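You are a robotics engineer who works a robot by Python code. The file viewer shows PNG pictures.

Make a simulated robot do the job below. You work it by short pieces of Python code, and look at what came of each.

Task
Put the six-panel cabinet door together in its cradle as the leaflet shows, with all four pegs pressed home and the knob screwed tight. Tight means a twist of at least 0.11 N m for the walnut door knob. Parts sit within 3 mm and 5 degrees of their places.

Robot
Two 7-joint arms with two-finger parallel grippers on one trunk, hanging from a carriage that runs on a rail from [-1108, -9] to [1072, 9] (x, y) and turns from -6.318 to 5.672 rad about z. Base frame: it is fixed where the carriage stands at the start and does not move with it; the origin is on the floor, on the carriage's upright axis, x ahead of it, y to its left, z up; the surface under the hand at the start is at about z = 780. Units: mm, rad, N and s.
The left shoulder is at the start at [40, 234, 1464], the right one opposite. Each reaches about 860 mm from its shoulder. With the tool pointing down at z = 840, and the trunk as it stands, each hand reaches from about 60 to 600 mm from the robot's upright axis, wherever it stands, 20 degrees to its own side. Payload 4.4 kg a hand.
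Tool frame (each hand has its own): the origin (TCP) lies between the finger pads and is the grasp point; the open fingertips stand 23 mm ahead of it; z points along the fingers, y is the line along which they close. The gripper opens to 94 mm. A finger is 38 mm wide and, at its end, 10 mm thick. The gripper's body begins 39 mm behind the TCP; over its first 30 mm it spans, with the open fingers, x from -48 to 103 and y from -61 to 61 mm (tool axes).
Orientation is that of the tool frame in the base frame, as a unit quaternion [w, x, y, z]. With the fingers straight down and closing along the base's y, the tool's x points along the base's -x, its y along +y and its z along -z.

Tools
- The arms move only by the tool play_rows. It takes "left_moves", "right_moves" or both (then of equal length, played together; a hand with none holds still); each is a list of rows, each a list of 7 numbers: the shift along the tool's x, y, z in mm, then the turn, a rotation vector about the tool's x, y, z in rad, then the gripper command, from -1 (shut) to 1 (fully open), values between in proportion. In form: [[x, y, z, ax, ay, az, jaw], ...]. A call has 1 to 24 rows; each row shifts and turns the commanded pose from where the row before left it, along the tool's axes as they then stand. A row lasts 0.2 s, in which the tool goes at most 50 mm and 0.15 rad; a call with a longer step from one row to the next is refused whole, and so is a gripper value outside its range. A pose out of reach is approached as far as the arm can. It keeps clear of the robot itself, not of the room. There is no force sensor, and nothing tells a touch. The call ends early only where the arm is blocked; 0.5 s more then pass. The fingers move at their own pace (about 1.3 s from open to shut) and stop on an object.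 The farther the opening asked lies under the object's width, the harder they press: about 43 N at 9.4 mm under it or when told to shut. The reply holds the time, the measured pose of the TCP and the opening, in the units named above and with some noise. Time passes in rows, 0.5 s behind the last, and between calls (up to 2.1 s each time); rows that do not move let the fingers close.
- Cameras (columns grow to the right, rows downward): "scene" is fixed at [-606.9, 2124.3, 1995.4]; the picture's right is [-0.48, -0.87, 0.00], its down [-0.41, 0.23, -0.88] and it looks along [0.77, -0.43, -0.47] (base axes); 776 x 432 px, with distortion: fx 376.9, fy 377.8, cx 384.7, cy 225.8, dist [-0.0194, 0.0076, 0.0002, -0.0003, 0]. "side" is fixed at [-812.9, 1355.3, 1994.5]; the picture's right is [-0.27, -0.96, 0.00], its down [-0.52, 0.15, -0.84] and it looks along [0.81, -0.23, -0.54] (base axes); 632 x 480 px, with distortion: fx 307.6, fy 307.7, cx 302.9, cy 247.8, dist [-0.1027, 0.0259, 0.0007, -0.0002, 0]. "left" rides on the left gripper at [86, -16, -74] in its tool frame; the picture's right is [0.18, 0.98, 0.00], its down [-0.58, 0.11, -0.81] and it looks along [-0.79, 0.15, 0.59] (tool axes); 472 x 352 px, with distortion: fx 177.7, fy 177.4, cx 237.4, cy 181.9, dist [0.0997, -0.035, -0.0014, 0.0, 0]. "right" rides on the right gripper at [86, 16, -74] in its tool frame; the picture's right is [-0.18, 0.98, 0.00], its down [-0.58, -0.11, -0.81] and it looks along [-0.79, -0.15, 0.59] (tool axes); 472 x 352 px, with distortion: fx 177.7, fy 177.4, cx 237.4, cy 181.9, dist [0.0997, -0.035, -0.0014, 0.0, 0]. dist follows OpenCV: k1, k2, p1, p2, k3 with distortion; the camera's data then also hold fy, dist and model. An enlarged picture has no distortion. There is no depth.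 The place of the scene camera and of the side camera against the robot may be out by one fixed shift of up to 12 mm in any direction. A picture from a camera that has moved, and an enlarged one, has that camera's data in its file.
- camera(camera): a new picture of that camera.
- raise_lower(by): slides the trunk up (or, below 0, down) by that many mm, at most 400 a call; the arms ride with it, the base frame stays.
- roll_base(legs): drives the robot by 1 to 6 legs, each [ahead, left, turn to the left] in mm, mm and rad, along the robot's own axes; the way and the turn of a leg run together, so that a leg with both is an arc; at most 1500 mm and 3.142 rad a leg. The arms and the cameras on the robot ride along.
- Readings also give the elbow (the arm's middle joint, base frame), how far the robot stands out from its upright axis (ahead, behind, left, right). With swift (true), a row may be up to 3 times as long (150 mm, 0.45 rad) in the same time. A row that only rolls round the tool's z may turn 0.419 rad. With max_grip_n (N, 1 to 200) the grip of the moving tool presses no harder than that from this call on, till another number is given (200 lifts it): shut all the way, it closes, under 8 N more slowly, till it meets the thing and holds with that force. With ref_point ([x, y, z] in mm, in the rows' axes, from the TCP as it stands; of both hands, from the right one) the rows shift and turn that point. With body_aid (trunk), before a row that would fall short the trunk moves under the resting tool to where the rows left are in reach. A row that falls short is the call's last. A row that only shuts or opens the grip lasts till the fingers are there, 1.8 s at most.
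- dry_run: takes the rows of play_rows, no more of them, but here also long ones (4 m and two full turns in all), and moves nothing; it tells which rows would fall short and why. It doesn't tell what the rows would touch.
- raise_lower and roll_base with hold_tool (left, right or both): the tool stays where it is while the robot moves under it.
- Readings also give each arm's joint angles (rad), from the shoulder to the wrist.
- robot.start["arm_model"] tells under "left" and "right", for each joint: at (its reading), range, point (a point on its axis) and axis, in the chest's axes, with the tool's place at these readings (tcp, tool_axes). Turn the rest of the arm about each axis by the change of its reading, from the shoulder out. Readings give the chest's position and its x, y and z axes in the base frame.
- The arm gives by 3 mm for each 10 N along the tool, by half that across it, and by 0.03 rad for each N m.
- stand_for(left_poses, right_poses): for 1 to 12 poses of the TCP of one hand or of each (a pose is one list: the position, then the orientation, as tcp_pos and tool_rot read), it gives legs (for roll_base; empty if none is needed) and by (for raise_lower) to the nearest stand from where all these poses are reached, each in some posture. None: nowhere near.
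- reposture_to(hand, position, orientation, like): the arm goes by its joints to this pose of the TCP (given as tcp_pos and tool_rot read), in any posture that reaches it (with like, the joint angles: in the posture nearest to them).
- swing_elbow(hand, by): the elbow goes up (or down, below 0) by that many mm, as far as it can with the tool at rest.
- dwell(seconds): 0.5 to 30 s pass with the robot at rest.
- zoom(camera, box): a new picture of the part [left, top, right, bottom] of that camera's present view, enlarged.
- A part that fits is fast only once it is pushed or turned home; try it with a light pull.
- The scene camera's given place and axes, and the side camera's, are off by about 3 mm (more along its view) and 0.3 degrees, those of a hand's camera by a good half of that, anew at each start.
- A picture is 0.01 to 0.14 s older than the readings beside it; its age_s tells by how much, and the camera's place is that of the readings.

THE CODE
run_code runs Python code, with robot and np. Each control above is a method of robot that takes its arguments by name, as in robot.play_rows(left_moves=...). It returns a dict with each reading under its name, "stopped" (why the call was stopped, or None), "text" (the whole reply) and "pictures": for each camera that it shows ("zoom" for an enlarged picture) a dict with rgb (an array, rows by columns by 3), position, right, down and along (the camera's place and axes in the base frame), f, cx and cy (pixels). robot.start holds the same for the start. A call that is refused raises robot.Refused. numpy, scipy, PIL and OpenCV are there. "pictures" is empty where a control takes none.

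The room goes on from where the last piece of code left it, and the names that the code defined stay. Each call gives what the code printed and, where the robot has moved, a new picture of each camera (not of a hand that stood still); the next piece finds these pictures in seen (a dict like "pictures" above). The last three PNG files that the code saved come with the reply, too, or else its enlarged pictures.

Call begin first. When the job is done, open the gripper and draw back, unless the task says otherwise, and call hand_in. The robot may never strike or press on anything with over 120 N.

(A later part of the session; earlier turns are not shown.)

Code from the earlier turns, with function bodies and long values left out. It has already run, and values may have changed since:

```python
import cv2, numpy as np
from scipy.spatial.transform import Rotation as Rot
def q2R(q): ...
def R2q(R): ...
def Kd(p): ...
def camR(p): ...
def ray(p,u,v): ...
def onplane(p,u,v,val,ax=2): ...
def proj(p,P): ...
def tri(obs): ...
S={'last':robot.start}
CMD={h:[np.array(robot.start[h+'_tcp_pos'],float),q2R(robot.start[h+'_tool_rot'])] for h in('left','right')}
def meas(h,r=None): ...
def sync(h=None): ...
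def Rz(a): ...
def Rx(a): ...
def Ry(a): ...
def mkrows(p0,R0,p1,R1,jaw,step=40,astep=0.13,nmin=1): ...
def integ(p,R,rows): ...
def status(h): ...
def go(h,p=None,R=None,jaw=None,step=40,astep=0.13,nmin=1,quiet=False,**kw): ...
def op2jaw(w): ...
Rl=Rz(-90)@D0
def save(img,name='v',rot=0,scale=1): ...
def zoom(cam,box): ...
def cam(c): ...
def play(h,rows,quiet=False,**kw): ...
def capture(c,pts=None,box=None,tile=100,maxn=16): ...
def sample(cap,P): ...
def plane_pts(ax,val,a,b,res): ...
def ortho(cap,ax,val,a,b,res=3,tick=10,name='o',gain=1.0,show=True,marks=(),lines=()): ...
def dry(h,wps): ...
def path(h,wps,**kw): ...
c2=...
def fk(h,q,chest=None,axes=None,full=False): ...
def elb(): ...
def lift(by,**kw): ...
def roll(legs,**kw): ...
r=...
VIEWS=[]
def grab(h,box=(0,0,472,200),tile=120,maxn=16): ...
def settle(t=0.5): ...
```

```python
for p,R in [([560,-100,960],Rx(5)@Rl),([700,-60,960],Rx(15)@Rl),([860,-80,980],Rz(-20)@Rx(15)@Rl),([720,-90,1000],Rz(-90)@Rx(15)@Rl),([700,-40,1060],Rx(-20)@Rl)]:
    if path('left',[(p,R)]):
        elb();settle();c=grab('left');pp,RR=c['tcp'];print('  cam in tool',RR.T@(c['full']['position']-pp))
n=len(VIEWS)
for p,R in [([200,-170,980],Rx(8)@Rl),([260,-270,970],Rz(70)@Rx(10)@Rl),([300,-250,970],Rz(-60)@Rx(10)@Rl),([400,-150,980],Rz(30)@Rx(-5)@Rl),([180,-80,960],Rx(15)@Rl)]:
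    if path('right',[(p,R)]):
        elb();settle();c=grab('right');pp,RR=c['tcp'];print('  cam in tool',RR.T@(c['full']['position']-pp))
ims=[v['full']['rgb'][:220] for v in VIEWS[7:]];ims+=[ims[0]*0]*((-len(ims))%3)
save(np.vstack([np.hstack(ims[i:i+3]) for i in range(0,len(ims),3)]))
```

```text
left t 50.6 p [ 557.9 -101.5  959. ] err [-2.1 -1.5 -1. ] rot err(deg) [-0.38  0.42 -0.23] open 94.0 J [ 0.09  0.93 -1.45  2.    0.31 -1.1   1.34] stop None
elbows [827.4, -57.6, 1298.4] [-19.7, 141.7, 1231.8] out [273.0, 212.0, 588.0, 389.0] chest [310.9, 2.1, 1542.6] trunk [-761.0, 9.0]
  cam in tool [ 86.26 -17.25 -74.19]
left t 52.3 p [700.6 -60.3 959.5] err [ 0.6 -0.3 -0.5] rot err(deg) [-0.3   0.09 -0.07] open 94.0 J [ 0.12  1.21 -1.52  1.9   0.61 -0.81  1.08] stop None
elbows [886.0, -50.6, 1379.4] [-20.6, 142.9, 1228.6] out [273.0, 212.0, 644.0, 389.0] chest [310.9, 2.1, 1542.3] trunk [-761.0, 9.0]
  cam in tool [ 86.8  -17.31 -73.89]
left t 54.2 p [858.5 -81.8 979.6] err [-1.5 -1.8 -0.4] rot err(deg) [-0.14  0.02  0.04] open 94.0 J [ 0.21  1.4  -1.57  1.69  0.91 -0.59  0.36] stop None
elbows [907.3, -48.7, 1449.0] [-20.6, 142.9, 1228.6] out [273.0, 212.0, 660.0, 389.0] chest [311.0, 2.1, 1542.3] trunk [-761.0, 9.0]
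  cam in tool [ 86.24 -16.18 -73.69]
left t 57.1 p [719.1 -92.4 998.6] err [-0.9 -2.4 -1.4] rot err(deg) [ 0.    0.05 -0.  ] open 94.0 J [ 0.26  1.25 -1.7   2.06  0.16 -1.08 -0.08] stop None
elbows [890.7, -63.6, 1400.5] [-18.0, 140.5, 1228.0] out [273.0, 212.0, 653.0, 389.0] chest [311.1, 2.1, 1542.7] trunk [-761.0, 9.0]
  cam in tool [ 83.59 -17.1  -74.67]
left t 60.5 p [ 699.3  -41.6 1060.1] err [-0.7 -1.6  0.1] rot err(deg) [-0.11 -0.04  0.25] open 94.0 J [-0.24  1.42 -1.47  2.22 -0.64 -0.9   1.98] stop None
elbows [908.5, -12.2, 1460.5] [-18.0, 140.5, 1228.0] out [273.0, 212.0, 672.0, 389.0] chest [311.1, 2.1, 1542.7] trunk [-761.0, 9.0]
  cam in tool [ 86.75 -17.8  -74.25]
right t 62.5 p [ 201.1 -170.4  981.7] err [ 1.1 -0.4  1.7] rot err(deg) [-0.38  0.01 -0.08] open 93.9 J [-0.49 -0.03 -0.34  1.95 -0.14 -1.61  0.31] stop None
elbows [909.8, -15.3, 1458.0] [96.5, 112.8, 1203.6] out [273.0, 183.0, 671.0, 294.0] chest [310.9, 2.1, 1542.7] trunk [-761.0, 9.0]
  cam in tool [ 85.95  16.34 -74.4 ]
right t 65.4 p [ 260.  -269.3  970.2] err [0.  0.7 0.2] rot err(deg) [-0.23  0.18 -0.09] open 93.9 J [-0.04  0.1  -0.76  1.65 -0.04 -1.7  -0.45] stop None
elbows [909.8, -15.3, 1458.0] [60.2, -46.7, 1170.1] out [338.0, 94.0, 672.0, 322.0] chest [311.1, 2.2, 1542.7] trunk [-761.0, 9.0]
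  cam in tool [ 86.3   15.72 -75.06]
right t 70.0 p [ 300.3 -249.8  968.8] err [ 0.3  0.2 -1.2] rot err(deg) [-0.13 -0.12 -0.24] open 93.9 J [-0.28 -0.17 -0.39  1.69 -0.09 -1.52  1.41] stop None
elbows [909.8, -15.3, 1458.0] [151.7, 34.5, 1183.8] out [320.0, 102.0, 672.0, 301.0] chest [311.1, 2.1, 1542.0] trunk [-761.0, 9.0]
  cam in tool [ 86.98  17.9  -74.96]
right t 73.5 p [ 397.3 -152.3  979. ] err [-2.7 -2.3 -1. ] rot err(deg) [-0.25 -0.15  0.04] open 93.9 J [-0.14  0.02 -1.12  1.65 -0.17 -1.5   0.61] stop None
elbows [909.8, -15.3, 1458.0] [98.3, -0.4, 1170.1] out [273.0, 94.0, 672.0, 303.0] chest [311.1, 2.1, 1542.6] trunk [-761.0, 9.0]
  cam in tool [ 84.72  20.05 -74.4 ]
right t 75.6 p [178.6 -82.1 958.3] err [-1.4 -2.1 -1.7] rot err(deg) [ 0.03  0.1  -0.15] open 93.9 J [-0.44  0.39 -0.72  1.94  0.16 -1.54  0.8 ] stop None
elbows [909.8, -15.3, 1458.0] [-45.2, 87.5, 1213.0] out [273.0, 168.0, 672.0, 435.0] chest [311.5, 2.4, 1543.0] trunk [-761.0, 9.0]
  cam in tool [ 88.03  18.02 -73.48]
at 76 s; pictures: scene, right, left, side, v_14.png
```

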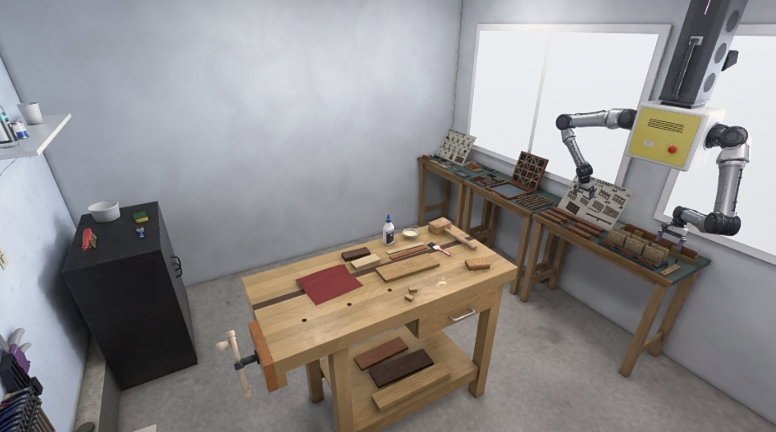

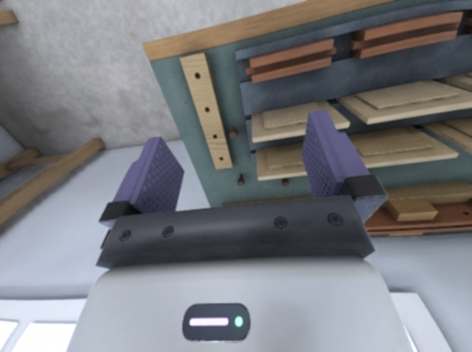

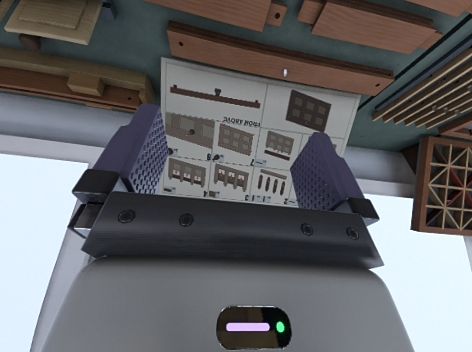

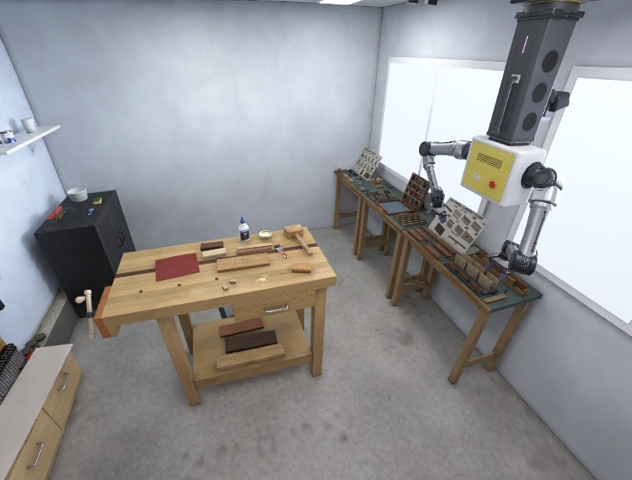

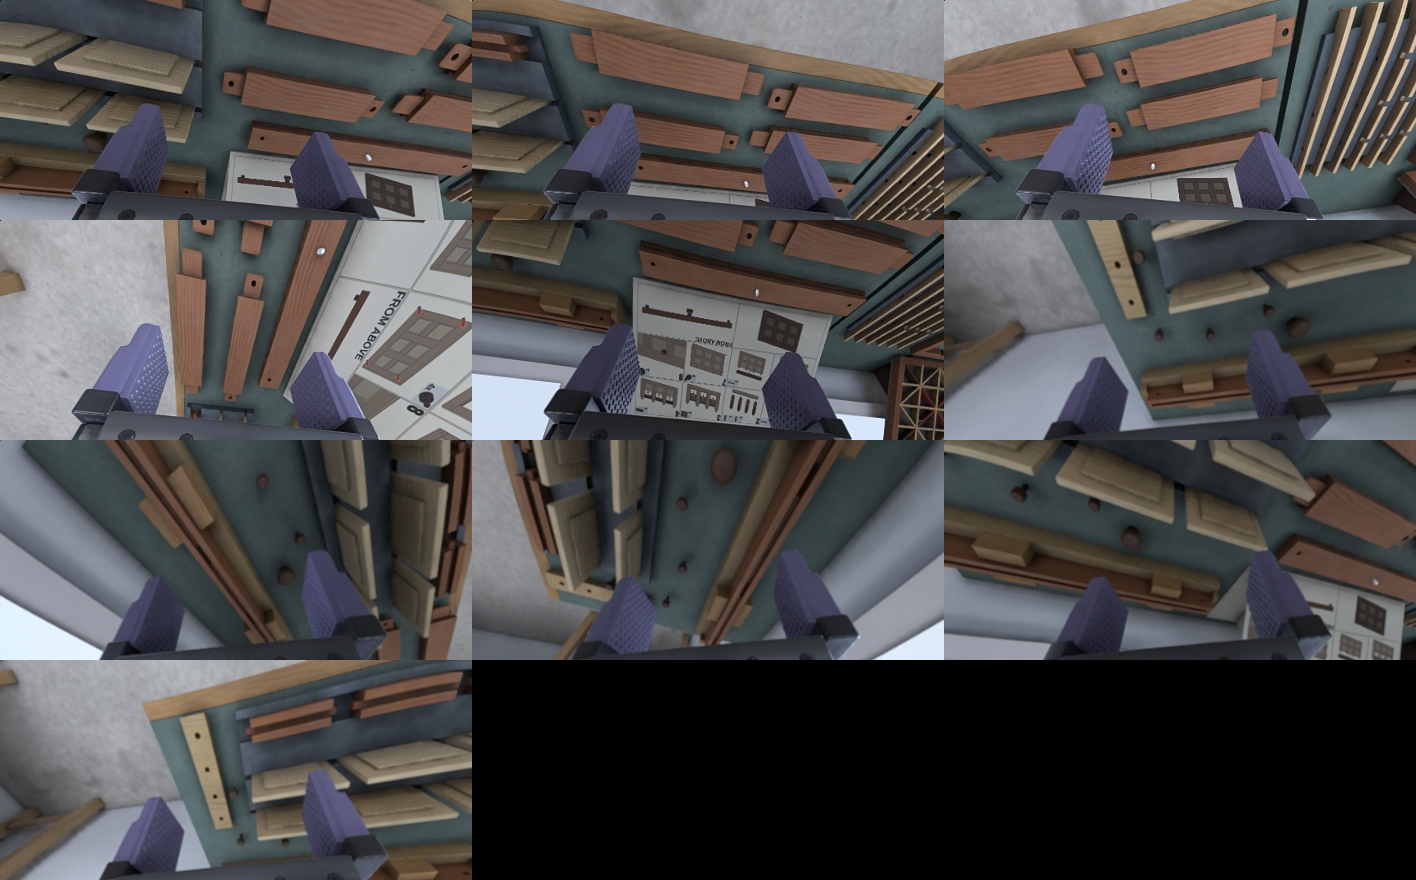

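```python
from scipy.optimize import least_squares
import pickle
def rotc(p):
    U,_,V=np.linalg.svd(camR(p));return U@V
def fingermask(h):
    m=np.full((352,472),255,np.uint8)
    poly={'left':[(60,352),(66,190),(85,165),(115,125),(140,97),(163,100),(173,150),(163,192),(290,198),(285,165),(310,126),(335,130),(362,180),(385,205),(420,352)],
          'right':[(50,352),(95,205),(118,185),(145,132),(165,132),(190,170),(183,205),(305,192),(298,150),(305,106),(330,107),(365,160),(392,185),(420,352)]}[h]
    cv2.fillPoly(m,[np.array(poly)],0);m[215:]=0;return m
RES=3.0;XR=(40,1060);YR=(-460,40)
PP=plane_pts(2,790,XR,YR,RES)
sift=cv2.SIFT_create(nfeatures=6000,contrastThreshold=0.008,edgeThreshold=8)
FE=[]
for c in VIEWS:
    img=sample(c,PP);g=cv2.cvtColor(img,cv2.COLOR_RGB2GRAY)
    mk=sample({'full':{**c['full'],'rgb':np.dstack([fingermask(c['hand'])]*3)},'tiles':[]},PP)[...,0]
    mk=cv2.erode((mk>250).astype(np.uint8)*255,np.ones((15,15)))
    g=cv2.GaussianBlur(g,(0,0),1.0)
    kp=sift.detect(g,mk);d={}
    for k in kp:
        if k.size>3.0 and k.size<30: k.angle=0;d[(round(k.pt[0]),round(k.pt[1]))]=k
    kp,de=sift.compute(g,list(d.values()))
    pts=np.array([[XR[0]+(k.pt[0]-0.25)/RES,YR[0]+(k.pt[1]-0.25)/RES,790] for k in kp])
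    cc=(pts-c['full']['position'])@camR(c['full']);xy=cc[:,:2]/cc[:,2:]
    de=np.sqrt(de/de.sum(1,keepdims=True))
    FE.append((pts,xy,de.astype(np.float32)));print(len(kp),end=' ')
M=[]
for i in range(len(VIEWS)):
    for j in range(i+1,len(VIEWS)):
        Sm=FE[i][2]@FE[j][2].T;D=np.sqrt(np.maximum(2-2*Sm,0))
        dist=np.linalg.norm(FE[i][0][:,None,:2]-FE[j][0][None,:,:2],axis=2);D[dist>70]=2
        a=D.argmin(1);b=D.argmin(0);srt=np.partition(D,1,axis=1)
        for k in np.where((b[a]==np.arange(len(a)))&(srt[:,0]<0.75*srt[:,1])&(srt[:,0]<0.42))[0]:
            oi,oj=VIEWS[i]['full']['position'],VIEWS[j]['full']['position'];wi=FE[i][0][k]-oi;wj=FE[j][0][a[k]]-oj
            t=np.linalg.lstsq(np.c_[wi,-wj],oj-oi,rcond=None)[0];Xi=oi+t[0]*wi;Xj=oj+t[1]*wj
            if np.linalg.norm(Xi-Xj)<6 and 765<Xi[2]<900: M.append((i,k,j,a[k],(Xi+Xj)/2))
print(len(M));cn=np.zeros((len(VIEWS),)*2,int)
for m in M: cn[m[0],m[2]]+=1
print(cn)
```

```text
288 955 971 1334 622 842 1680 1226 1246 827 1027 2265 582 610 950 839 790 1803
[[ 0  8  1  8  6  2  2  1  1  0  0  1 17 20  9  5  3]
 [ 0  0 74 13 32  7 10 22 13  1  5 23 11  6  8 28  1]
 [ 0  0  0  6 14  6 31 31 13  3 15 30 24  4  4 80  4]
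 [ 0  0  0  0 18 14  5  1 11  9  5  1  8 50 10  6  1]
 [ 0  0  0  0  0 20  5  5  2  0  0  6 16 14 34 13  2]
 [ 0  0  0  0  0  0  0  0  2  0  0  1  5  7 11  4  1]
 [ 0  0  0  0  0  0  0 24 11  1  5 19 29  4  7 48 18]
 [ 0  0  0  0  0  0  0  0 32 33 18 90  7  1  2 28  3]
 [ 0  0  0  0  0  0  0  0  0 48 35 81  1  4  0 12  2]
 [ 0  0  0  0  0  0  0  0  0  0 36 45  0  3  0  4  0]
 [ 0  0  0  0  0  0  0  0  0  0  0 77  0  3  0 11  0]
 [ 0  0  0  0  0  0  0  0  0  0  0  0  6  1  2 33  3]
 [ 0  0  0  0  0  0  0  0  0  0  0  0  0 10 10 20 43]
 [ 0  0  0  0  0  0  0  0  0  0  0  0  0  0 15  6  2]
 [ 0  0  0  0  0  0  0  0  0  0  0  0  0  0  0  6 10]
 [ 0  0  0  0  0  0  0  0  0  0  0  0  0  0  0  0  4]
 [ 0  0  0  0  0  0  0  0  0  0  0  0  0  0  0  0  0]]
at 76 s; pictures: none, as the robot has not moved
```

```python
I=np.array([m[0] for m in M]);J=np.array([m[2] for m in M])
XI=np.array([[*FE[m[0]][1][m[1]],1] for m in M]);XJ=np.array([[*FE[m[2]][1][m[3]],1] for m in M])
NV=len(VIEWS);P0=np.array([c['full']['position'] for c in VIEWS]);R0s=np.array([rotc(c['full']) for c in VIEWS]);HI=np.array([c['hand']=='right' for c in VIEWS]).astype(int)
def poses(x,per=True):
    mt=x[:12].reshape(2,6)[HI];pv=x[12:].reshape(NV,6) if per else np.zeros((NV,6))
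    P=P0+np.einsum('nij,nj->ni',R0s,mt[:,:3])+pv[:,:3]
    R=Rot.from_rotvec(np.radians(pv[:,3:])).as_matrix()@R0s@Rot.from_rotvec(np.radians(mt[:,3:])).as_matrix()
    return P,R
def epi(x,per=True):
    P,R=poses(x,per);wi=np.einsum('nij,nj->ni',R[I],XI);wj=np.einsum('nij,nj->ni',R[J],XJ)
    n=np.cross(wi,wj);n/=np.linalg.norm(n,axis=1)[:,None];return ((P[J]-P[I])*n).sum(1)
def fit(sp,sr,per=True):
    def f(x):
        e=epi(x,per)/0.25;e=np.sign(e)*np.sqrt(np.log1p(e**2/2)*2)
        pr=np.r_[x[:12]/np.tile([2,2,2,.25,.25,.25],2),(x[12:].reshape(NV,6)/[sp,sp,sp,sr,sr,sr]).ravel()]
        return np.r_[e*0.6,pr]
    x=np.zeros(12+6*NV)
    x=least_squares(lambda x:np.r_[epi(x,per),x[:12]*0.2,x[12:]*(3 if per else 100)],x,loss='soft_l1',f_scale=0.5).x
    s=least_squares(f,x);return s.x,s.cost
print('raw',np.median(np.abs(epi(np.zeros(12+6*NV)))))
x0,c0=fit(1,1,False);print('mount only',np.median(np.abs(epi(x0,False))),c0,x0[:12].reshape(2,6))
x1,c1_=fit(0.8,0.1);print('per view',np.median(np.abs(epi(x1))),c1_,x1[:12].reshape(2,6));print(x1[12:].reshape(NV,6))
P,R=poses(x1)
for k,c in enumerate(VIEWS):
    print(k,c['hand'],'cam(true)-in tcp read',c['tcp'][1].T@(P[k]-c['tcp'][0]),' in cmd',c['cmd'][1].T@(P[k]-c['cmd'][0]))
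```

```text
raw 1.1254705934963458
mount only 0.6053925528026056 1098.2692602436168 [[ 0.68  0.89  0.79 -0.17 -0.03  0.09]
 [ 1.62 -2.18 -4.35 -0.3  -0.14 -0.05]]
per view 0.1747171411154227 656.2416315177587 [[ 1.11  1.29  1.53 -0.11 -0.06  0.01]
 [-0.05 -0.79 -2.2  -0.05  0.12  0.05]]
[[-0.48  0.22 -0.28  0.05 -0.06 -0.05]
 [-0.54  0.06  0.32  0.01 -0.   -0.06]
 [ 0.58 -0.13  0.44 -0.01 -0.01 -0.04]
 [ 0.7   0.19  0.11  0.   -0.03 -0.02]
 [ 0.63  0.76 -0.17  0.03  0.01  0.  ]
 [-0.18  0.39 -0.47  0.04 -0.   -0.  ]
 [ 0.68 -0.65 -0.23 -0.08 -0.05  0.04]
 [ 0.05 -0.55 -0.19  0.03 -0.02  0.06]
 [-0.72 -0.37  0.34 -0.02  0.01 -0.  ]
 [-0.23  0.25  0.26  0.02  0.09  0.01]
 [ 0.89 -0.11  0.26 -0.04 -0.09 -0.01]
 [ 0.5  -0.27 -0.41  0.   -0.01  0.05]
 [ 0.45 -0.61  0.06 -0.01 -0.01 -0.02]
 [-0.35  1.17 -0.32  0.07  0.06  0.04]
 [-0.5  -0.33 -0.04 -0.04  0.08  0.02]
 [-1.42  0.72  0.13  0.02  0.06 -0.02]
 [-0.06 -0.74  0.18 -0.09  0.04  0.04]]
0 right cam(true)-in tcp read [ 88.25  17.67 -75.59]  in cmd [ 88.14  18.07 -75.09]
1 left cam(true)-in tcp read [ 84.51 -16.   -73.21]  in cmd [ 83.21 -15.72 -73.51]
2 left cam(true)-in tcp read [ 84.33 -16.46 -73.9 ]  in cmd [ 83.03 -16.46 -71.98]
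3 left cam(true)-in tcp read [ 83.87 -14.33 -74.36]  in cmd [ 83.37 -17.93 -74.59]
4 left cam(true)-in tcp read [ 82.91 -14.8  -73.47]  in cmd [ 82.79 -14.08 -73.67]
5 left cam(true)-in tcp read [ 83.25 -14.87 -73.78]  in cmd [ 83.77 -13.08 -73.74]
6 left cam(true)-in tcp read [ 84.81 -14.72 -74.56]  in cmd [ 84.09 -16.06 -72.72]
7 left cam(true)-in tcp read [ 83.93 -15.74 -74.19]  in cmd [ 82.85 -17.49 -72.95]
8 left cam(true)-in tcp read [ 84.77 -16.57 -74.45]  in cmd [ 84.68 -15.77 -73.82]
9 left cam(true)-in tcp read [ 84.69 -15.02 -74.04]  in cmd [ 82.69 -16.07 -74.18]
10 left cam(true)-in tcp read [ 82.76 -15.53 -74.83]  in cmd [ 81.69 -13.03 -73.6 ]
11 left cam(true)-in tcp read [ 84.87 -15.84 -73.91]  in cmd [ 83.34 -16.74 -73.14]
12 right cam(true)-in tcp read [ 87.56  17.16 -75.21]  in cmd [ 87.73  17.51 -76.76]
13 right cam(true)-in tcp read [ 89.19  17.06 -75.29]  in cmd [ 89.52  18.05 -75.42]
14 right cam(true)-in tcp read [ 88.6   18.31 -75.69]  in cmd [ 88.71  18.19 -74.33]
15 right cam(true)-in tcp read [ 88.25  19.54 -75.31]  in cmd [ 87.85  15.99 -74.03]
16 right cam(true)-in tcp read [ 89.58  18.33 -74.51]  in cmd [ 85.89  16.41 -73.16]
at 76 s; pictures: none, as the robot has not moved
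```

```python
MOUNT={'left':x1[:6].copy(),'right':x1[6:12].copy()}
for k,c in enumerate(VIEWS): c['pos']=P[k];c['R']=R[k]
wi=np.einsum('nij,nj->ni',R[I],XI);wj=np.einsum('nij,nj->ni',R[J],XJ);e=epi(x1)
LM=[]
for k in range(len(M)):
    t=np.linalg.lstsq(np.c_[wi[k],-wj[k]],P[J[k]]-P[I[k]],rcond=None)[0];X=(P[I[k]]+t[0]*wi[k]+P[J[k]]+t[1]*wj[k])/2
    ang=np.degrees(np.arccos(wi[k]@wj[k]/np.linalg.norm(wi[k])/np.linalg.norm(wj[k])))
    LM.append([*X,e[k],ang])
LM=np.array(LM);g=(np.abs(LM[:,3])<0.3)&(LM[:,4]>15)
hh,bb=np.histogram(LM[g,2],bins=np.arange(770,870,1.0));print([(int(b),int(h)) for h,b in zip(hh,bb) if h>3])
def stack(ims,name='s',horiz=False): save((np.hstack if horiz else np.vstack)(ims),name)
stack([ortho(VIEWS[k],2,839,(540,300),(-345,-285),res=6,show=False,gain=1.4) for k in (2,3,4,5)])
stack([ortho(VIEWS[k],2,839,(320,80),(-345,-285),res=6,show=False,gain=1.4) for k in (0,5,13,14)])
```

```text
[(779, 5), (780, 107), (781, 8), (793, 6), (794, 11), (795, 29), (796, 39), (797, 4), (801, 11), (802, 224), (803, 85), (804, 5), (808, 4), (809, 8), (810, 22), (811, 10), (812, 4), (820, 4), (831, 5), (841, 16), (842, 73), (843, 16), (844, 7), (845, 4), (850, 14), (853, 5), (859, 5), (861, 5), (862, 7), (865, 7), (866, 4)]
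at 76 s; pictures: s_15.png, s_16.png
```

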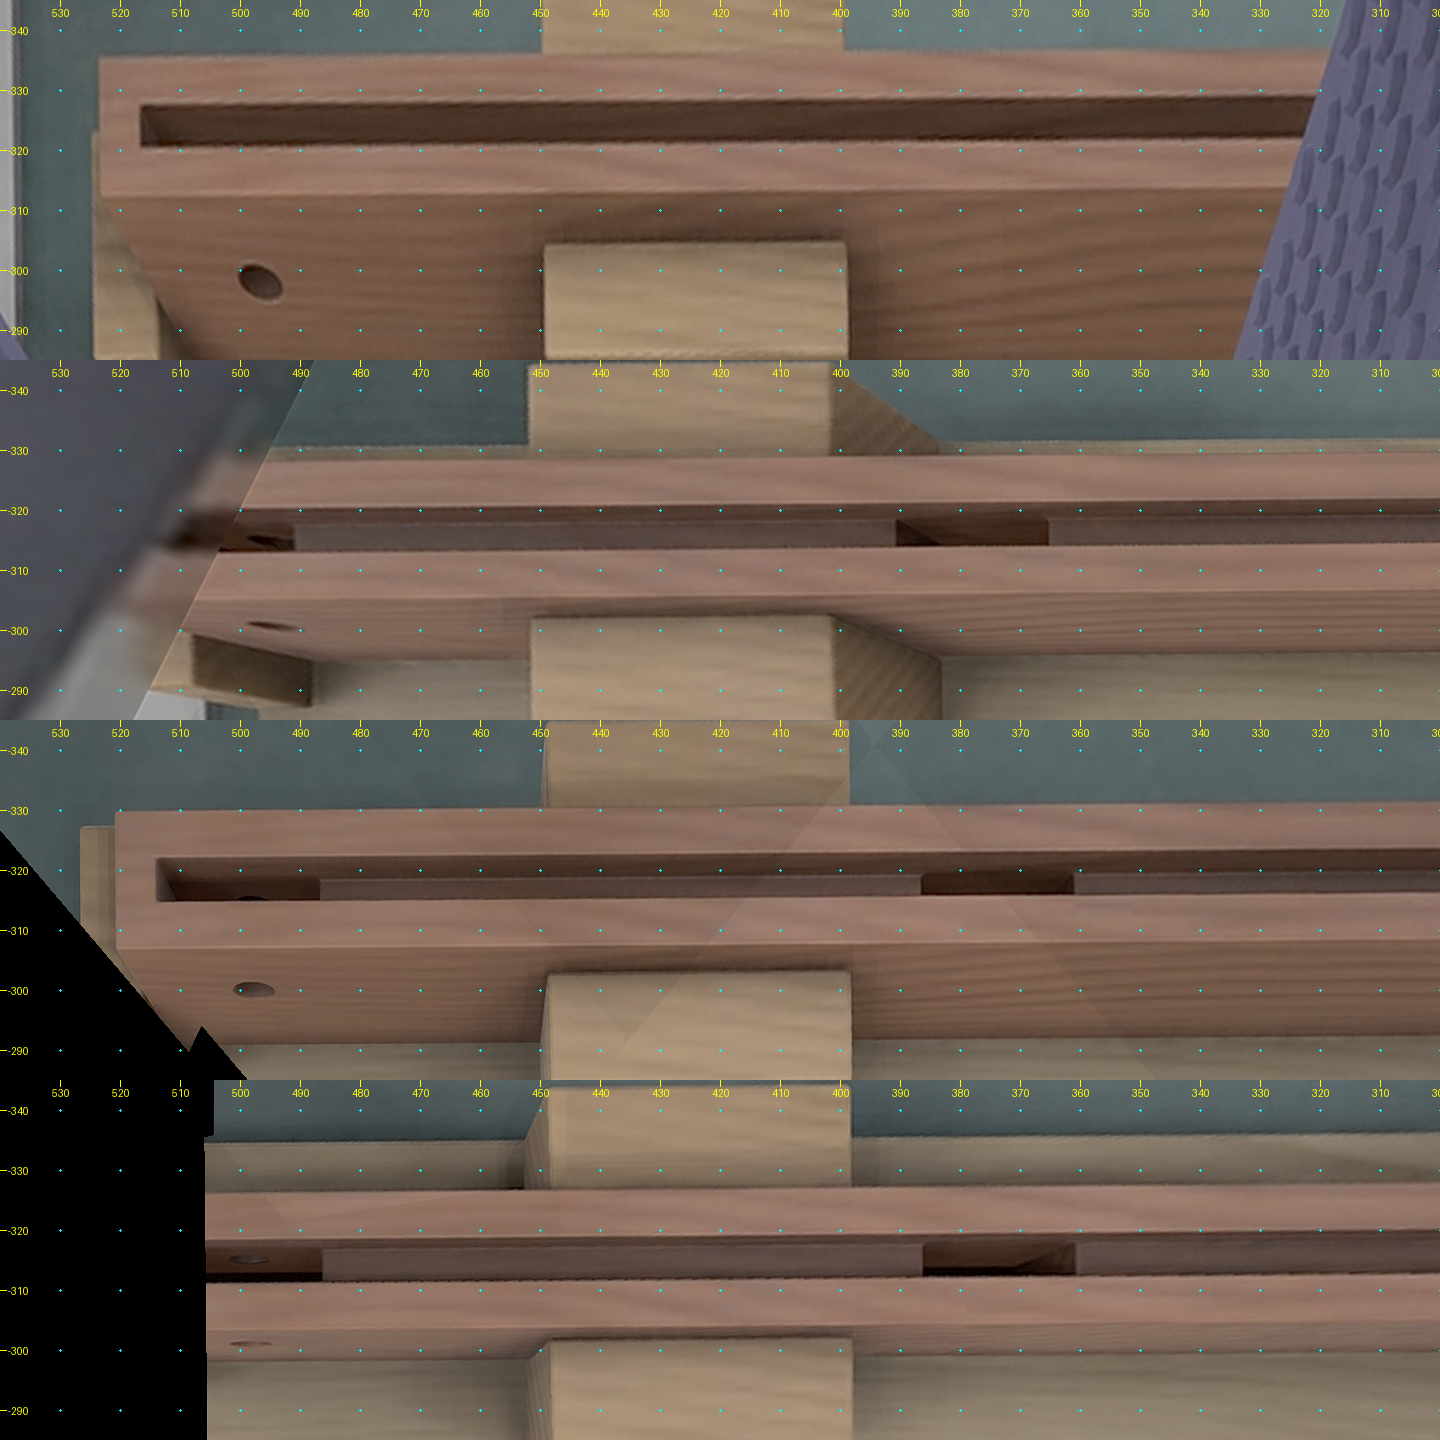

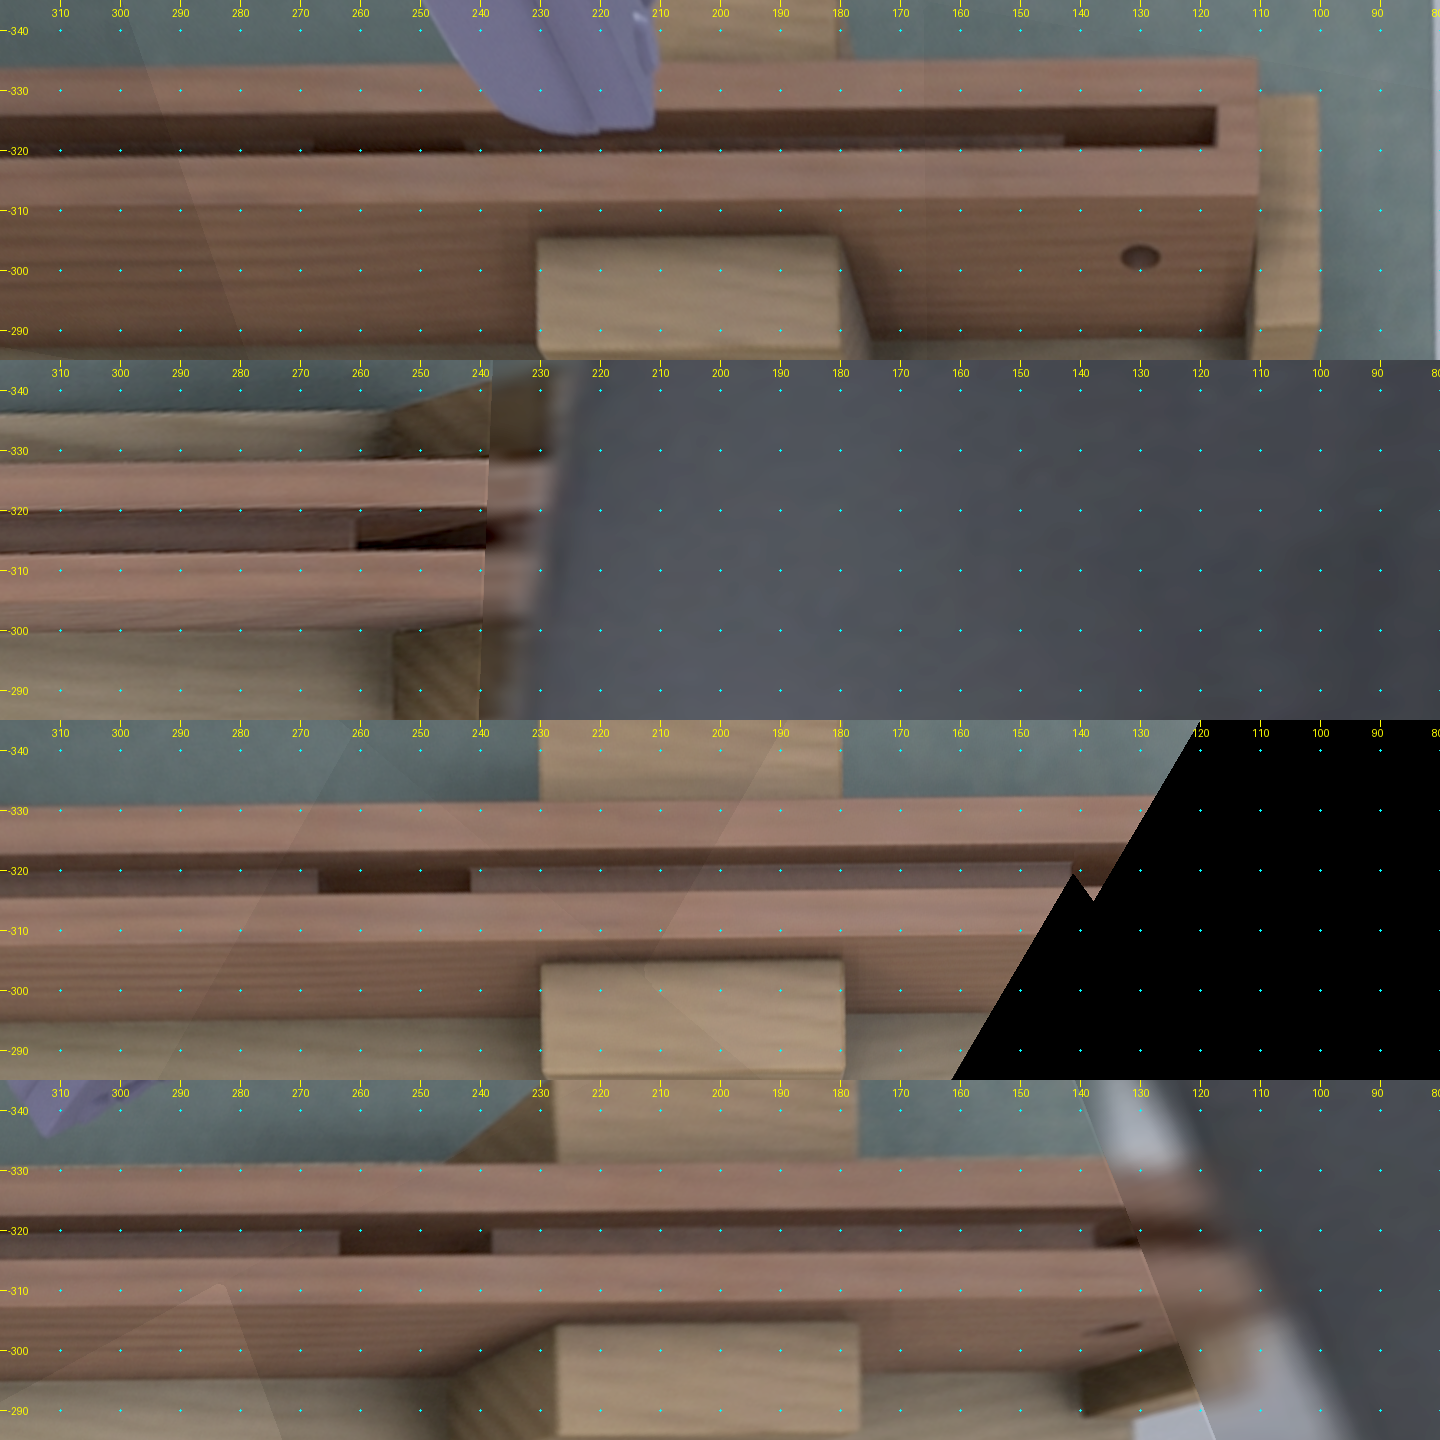

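```python
from scipy.ndimage import gaussian_filter1d
from scipy.signal import find_peaks
def profile(c,O,u,v,ur,vw,res=10):
    """O origin, u scan dir (range ur), v averaging dir (+-vw)"""
    t=np.arange(ur[0],ur[1],1/res);s=np.linspace(-vw,vw,max(3,int(vw*4)))
    Pp=np.array(O,float)+t[None,:,None]*np.array(u,float)+s[:,None,None]*np.array(v,float)
    return t,sample(c,Pp).astype(float).mean(0)
def edges(c,O,u,v,ur,vw,thr=6,sig=0.25):
    t,pr=profile(c,O,u,v,ur,vw);g=gaussian_filter1d(pr,sig*10,axis=0,order=1)*10;m=np.linalg.norm(g,axis=1)/1.73
    pk,_=find_peaks(m,height=thr,distance=5);out=[]
    for k in pk:
        d=(m[k-1]-m[k+1])/(2*(m[k-1]-2*m[k]+m[k+1]));out.append((round(t[k]+d/10,2),int(m[k]*np.sign(g[k].sum()))))
    return out
def E(c,O,u,v,ur,vw,**k): return ' '.join('%.2f(%d)'%e for e in edges(c,O,u,v,ur,vw,**k))
X_,Y_,Z_=np.eye(3)
for x,ks in((470,(1,2,3,4,5,15)),(340,(2,3,4,5,12,13,14)),(160,(0,12,13,14))):
    for k in ks: print(x,k,E(VIEWS[k],[x,0,850.5],Y_,X_,(-332,-300),6))
yc=lambda x:-315.3+(x-315)*0.009
for k in (1,2,4,15): print('xend',k,E(VIEWS[k],[0,yc(510),850.5],X_,Y_,(500,525),2),'|',E(VIEWS[k],[0,yc(510)+7,850.5],X_,Y_,(500,525),2,thr=3))
for k in (0,12): print('xend',k,E(VIEWS[k],[0,yc(110),850.5],X_,Y_,(100,130),2),'|',E(VIEWS[k],[0,yc(110)+7,850.5],X_,Y_,(100,130),2,thr=3))
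for k in (3,4,5,13,14): print('mort',k,E(VIEWS[k],[0,yc(310)-1,842.5],X_,Y_,(125,500),1,thr=8))
stack([ortho(VIEWS[k],1,-303,(540,440),(860,800),res=6,show=False,gain=1.4) for k in (1,2,15)]+[ortho(VIEWS[k],1,-306,(190,90),(860,800),res=6,show=False,gain=1.4) for k in (0,12)])
```

```text
470 1 -323.58(42) -316.97(15) -316.11(-73) -311.59(16) -310.83(-8) -309.98(-9) -309.14(85) -308.30(-8) -305.93(-7) -304.78(7) -302.39(9) -301.65(-39)
470 2 -323.71(32) -321.65(-6) -318.19(-7) -317.24(17) -316.18(-72) -315.07(7) -310.55(-8) -309.39(79) -308.27(-9) -306.13(-8) -304.89(9) -302.64(6) -301.69(-42) -300.69(6)
470 3 -326.01(42) -325.34(-14) -323.66(44) -317.12(17) -316.33(-88) -315.54(6) -313.88(13) -309.25(74) -306.05(-7) -304.96(7) -301.93(-27) -300.55(6)
470 4 -323.72(67) -317.01(9) -316.32(-72) -312.80(28) -312.23(-9) -309.30(83) -306.03(-6) -304.86(7) -302.53(6) -301.91(-43)
470 5 -331.70(64) -328.66(-6) -327.79(-7) -326.94(-8) -324.50(-9) -323.76(87) -321.58(-7) -317.02(8) -316.33(-79) -315.48(-8) -314.76(22) -310.65(-13) -310.06(-14) -309.31(99) -305.99(-6) -304.78(7) -301.92(-27)
470 15 -323.95(20) -316.16(-33) -309.68(44) -301.78(-18)
340 2 -324.67(-14) -319.11(-6) -318.23(13) -317.20(-73) -316.14(7) -311.55(-12) -310.39(86) -309.29(-13) -308.13(-7) -303.62(7) -302.70(-43)
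340 3 -326.96(61) -325.91(-8) -324.93(-20) -324.29(12) -318.11(7) -317.41(-79) -315.60(-6) -314.97(11) -314.44(-6) -313.76(9) -310.38(80) -308.11(-6) -303.01(-36) -301.41(8) -300.50(-11)
340 4 -324.58(28) -318.05(7) -317.29(-81) -314.52(-6) -313.78(27) -313.15(-6) -312.47(6) -310.25(81) -309.51(-9) -308.18(-6) -302.88(-41) -301.70(-10) -300.70(8)
340 5 -329.60(-6) -327.31(-6) -325.66(-10) -324.74(43) -323.51(8) -318.22(7) -317.44(-80) -316.70(7) -315.77(9) -314.59(6) -312.04(-8) -311.22(-14) -310.37(102) -309.53(-9) -308.22(-7) -302.97(-28) -301.04(-6)
340 12 
340 13 -324.84(32) -317.38(-53) -314.64(11) -310.47(53) -302.97(-26)
340 14 -325.30(26) -324.81(-15) -324.00(7) -317.32(-55) -314.52(24) -310.33(52) -308.21(-6) -302.92(-31) -301.12(7)
160 0 -326.34(21) -318.78(-52) -314.24(11) -311.97(55) -304.44(-24)
160 12 -326.23(14) -318.55(-47) -312.02(52) -304.26(-26)
160 13 -326.72(47) -319.32(-70) -316.43(30) -315.11(7) -312.30(55) -304.99(-38) -302.53(-6)
160 14 -326.95(16) -318.91(-58) -316.18(17) -311.97(43) -304.66(-21)
xend 1 511.01(73) 517.53(-40) 521.92(9) | 516.72(3) 517.45(-56) 518.31(7) 521.73(10) 523.50(4) 524.63(3)
xend 2 510.97(80) 517.33(-48) | 516.37(3) 517.22(-28) 517.93(15) 518.57(-37)
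xend 4 511.10(63) 517.49(-39) 518.62(15) 520.21(11) 523.05(-62) | 517.39(-46) 518.54(12) 520.09(12) 522.97(-63) 524.23(-10)
xend 15 511.05(39) 517.34(-17) 519.34(42) | 517.44(-18) 519.23(46) 520.77(-3)
xend 0 101.62(22) 117.75(-56) | 101.48(25) 103.54(-5) 104.79(-3) 106.73(-7) 109.98(-3) 111.08(16)
xend 12 106.21(-68) 111.37(14) 117.80(-48) | 106.18(-71) 107.34(4) 109.41(17) 111.34(-4)
mort 3 230.61(41) 240.02(-30) 241.01(-13) 265.02(27) 363.57(-34) 388.66(35) 487.30(-14)
mort 4 179.78(17) 181.04(-16) 239.47(-24) 264.44(39) 265.38(-8) 362.67(-45) 387.80(46) 486.33(-23)
mort 5 264.07(19) 362.53(-33) 387.73(34) 486.19(-10)
mort 13 137.58(47) 140.08(-44) 141.35(-12) 143.01(42) 143.62(51) 240.86(-48) 265.94(33) 364.32(-19) 389.17(21) 437.71(-11)
mort 14 134.21(-15) 141.48(17) 240.22(-33) 265.31(35) 364.06(-23) 388.52(15) 389.00(17) 409.02(-37)
at 76 s; pictures: s_17.png
```

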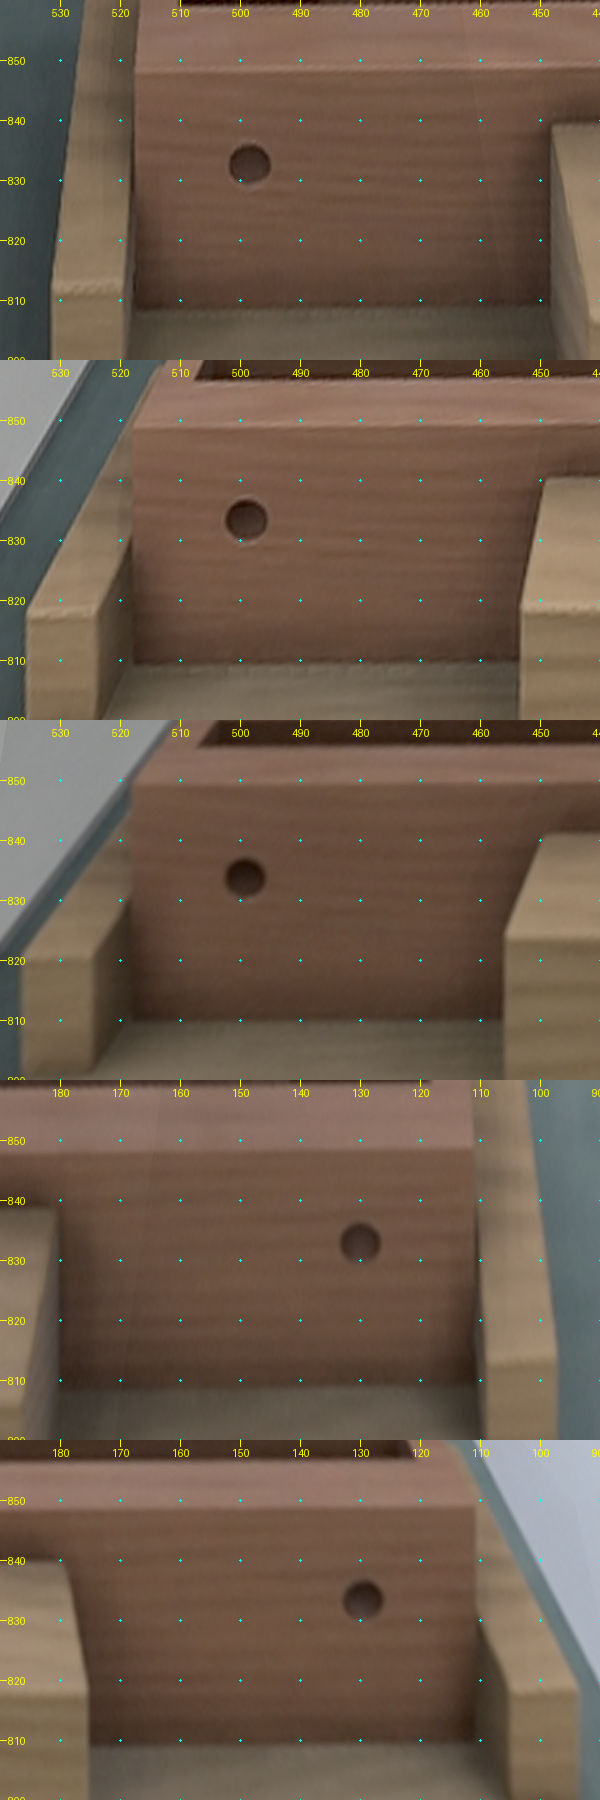

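```python
YAW=np.degrees(0.0085);RD=Rz(YAW);OD=np.array([314.35,-314.1,850.5])
def W(u,v,w): return OD+RD@np.array([u,v,w],float)
def Dc(p): return RD.T@(np.array(p)-OD)
_=ortho(VIEWS[8],2,802.6,(790,530),(-220,0),res=5,gain=1.3)
_=ortho(VIEWS[9],2,802.6,(1020,760),(-220,0),res=5,gain=1.3)
_=ortho(VIEWS[10],2,802.6,(830,560),(-220,0),res=5,gain=1.3)
```

```text
at 76 s; pictures: o_18.png, o_19.png, o_20.png
```

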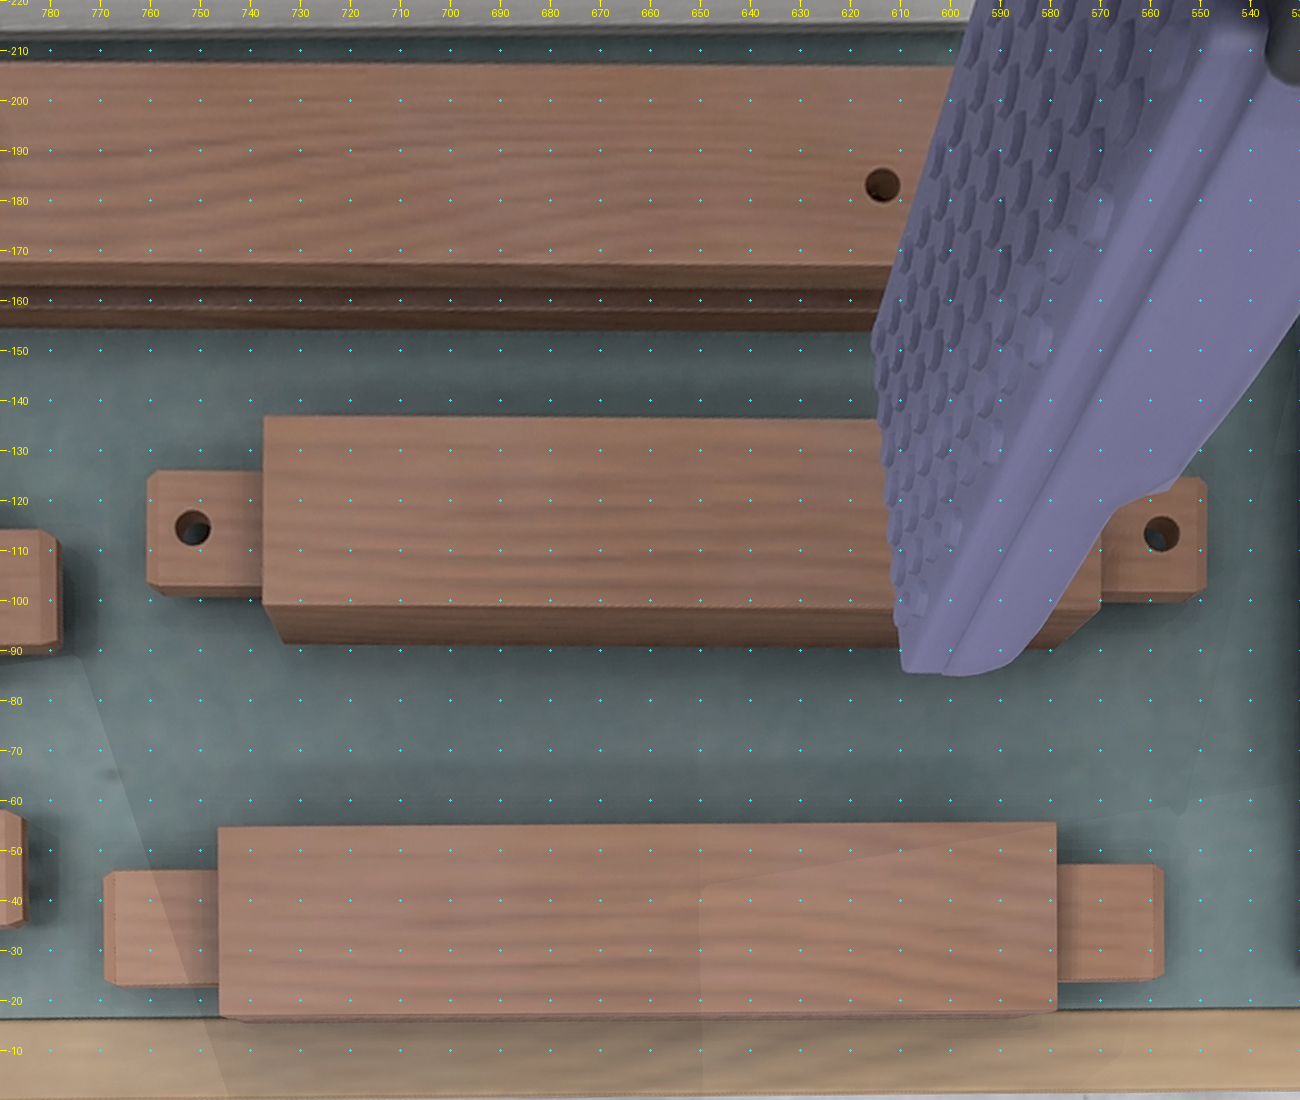

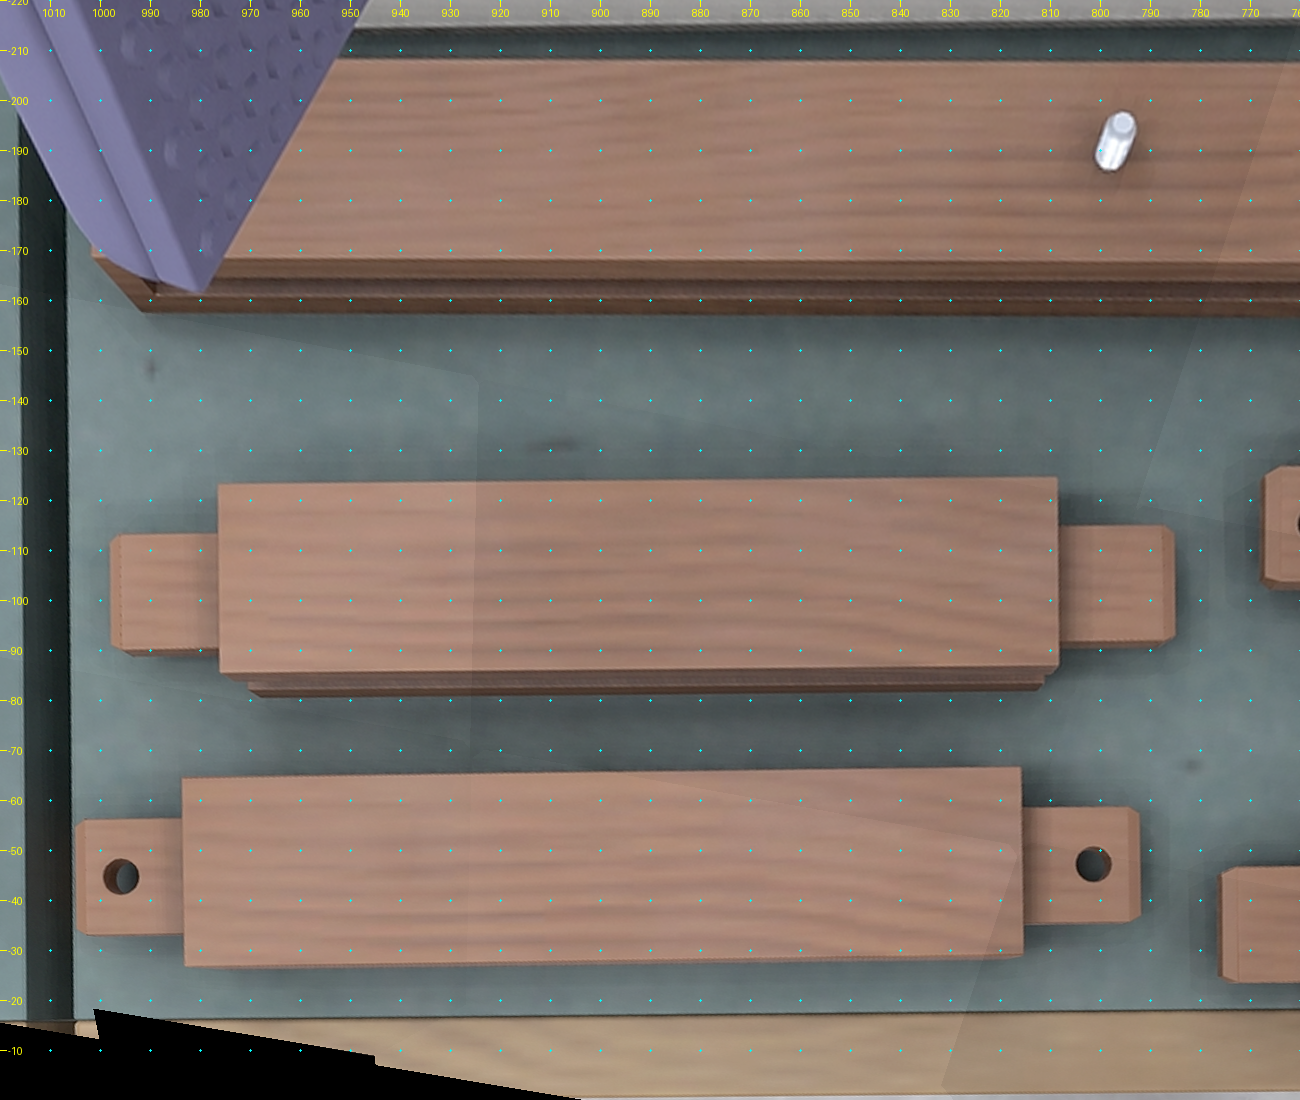

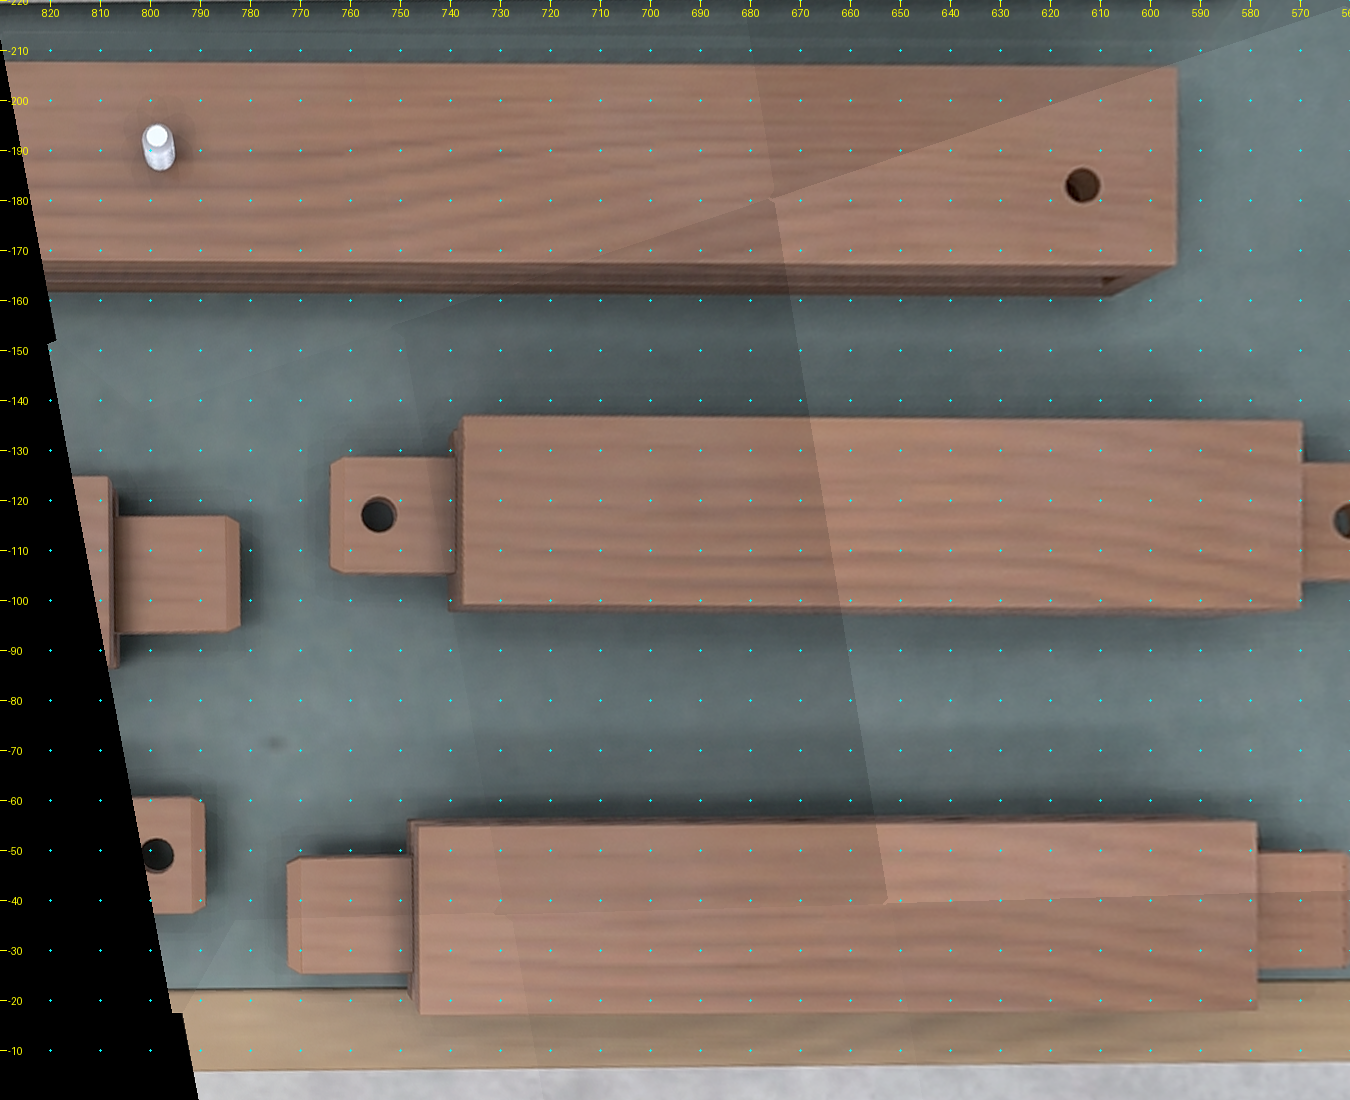

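```python
RAILS={'A':([653.5,-117.6],-0.006),'B':([662.5,-36.4],0.005),'C':([892.3,-105.1],0.008),'D':([899.5,-46.7],0.0125)}
stack([ortho(VIEWS[k],2,868,(530,160),(-180,-85),res=3.8,show=False,gain=1.2) for k in (2,6,15)]+[ortho(VIEWS[3],2,868,(530,160),(-180,-85),res=3.8,show=False,gain=1.2)])
stack([ortho(VIEWS[k],1,-157,(530,160),(880,780),res=3.8,show=False,gain=1.2) for k in (6,7,16)])
stack([ortho(VIEWS[k],2,810,(530,160),(-70,-15),res=3.8,show=False,gain=1.2) for k in (16,8,3)]+[ortho(c2,2,810,(530,160),(-70,-15),res=3.8,show=False,gain=1.2)])
```

```text
at 76 s; pictures: s_21.png, s_22.png, s_23.png
```

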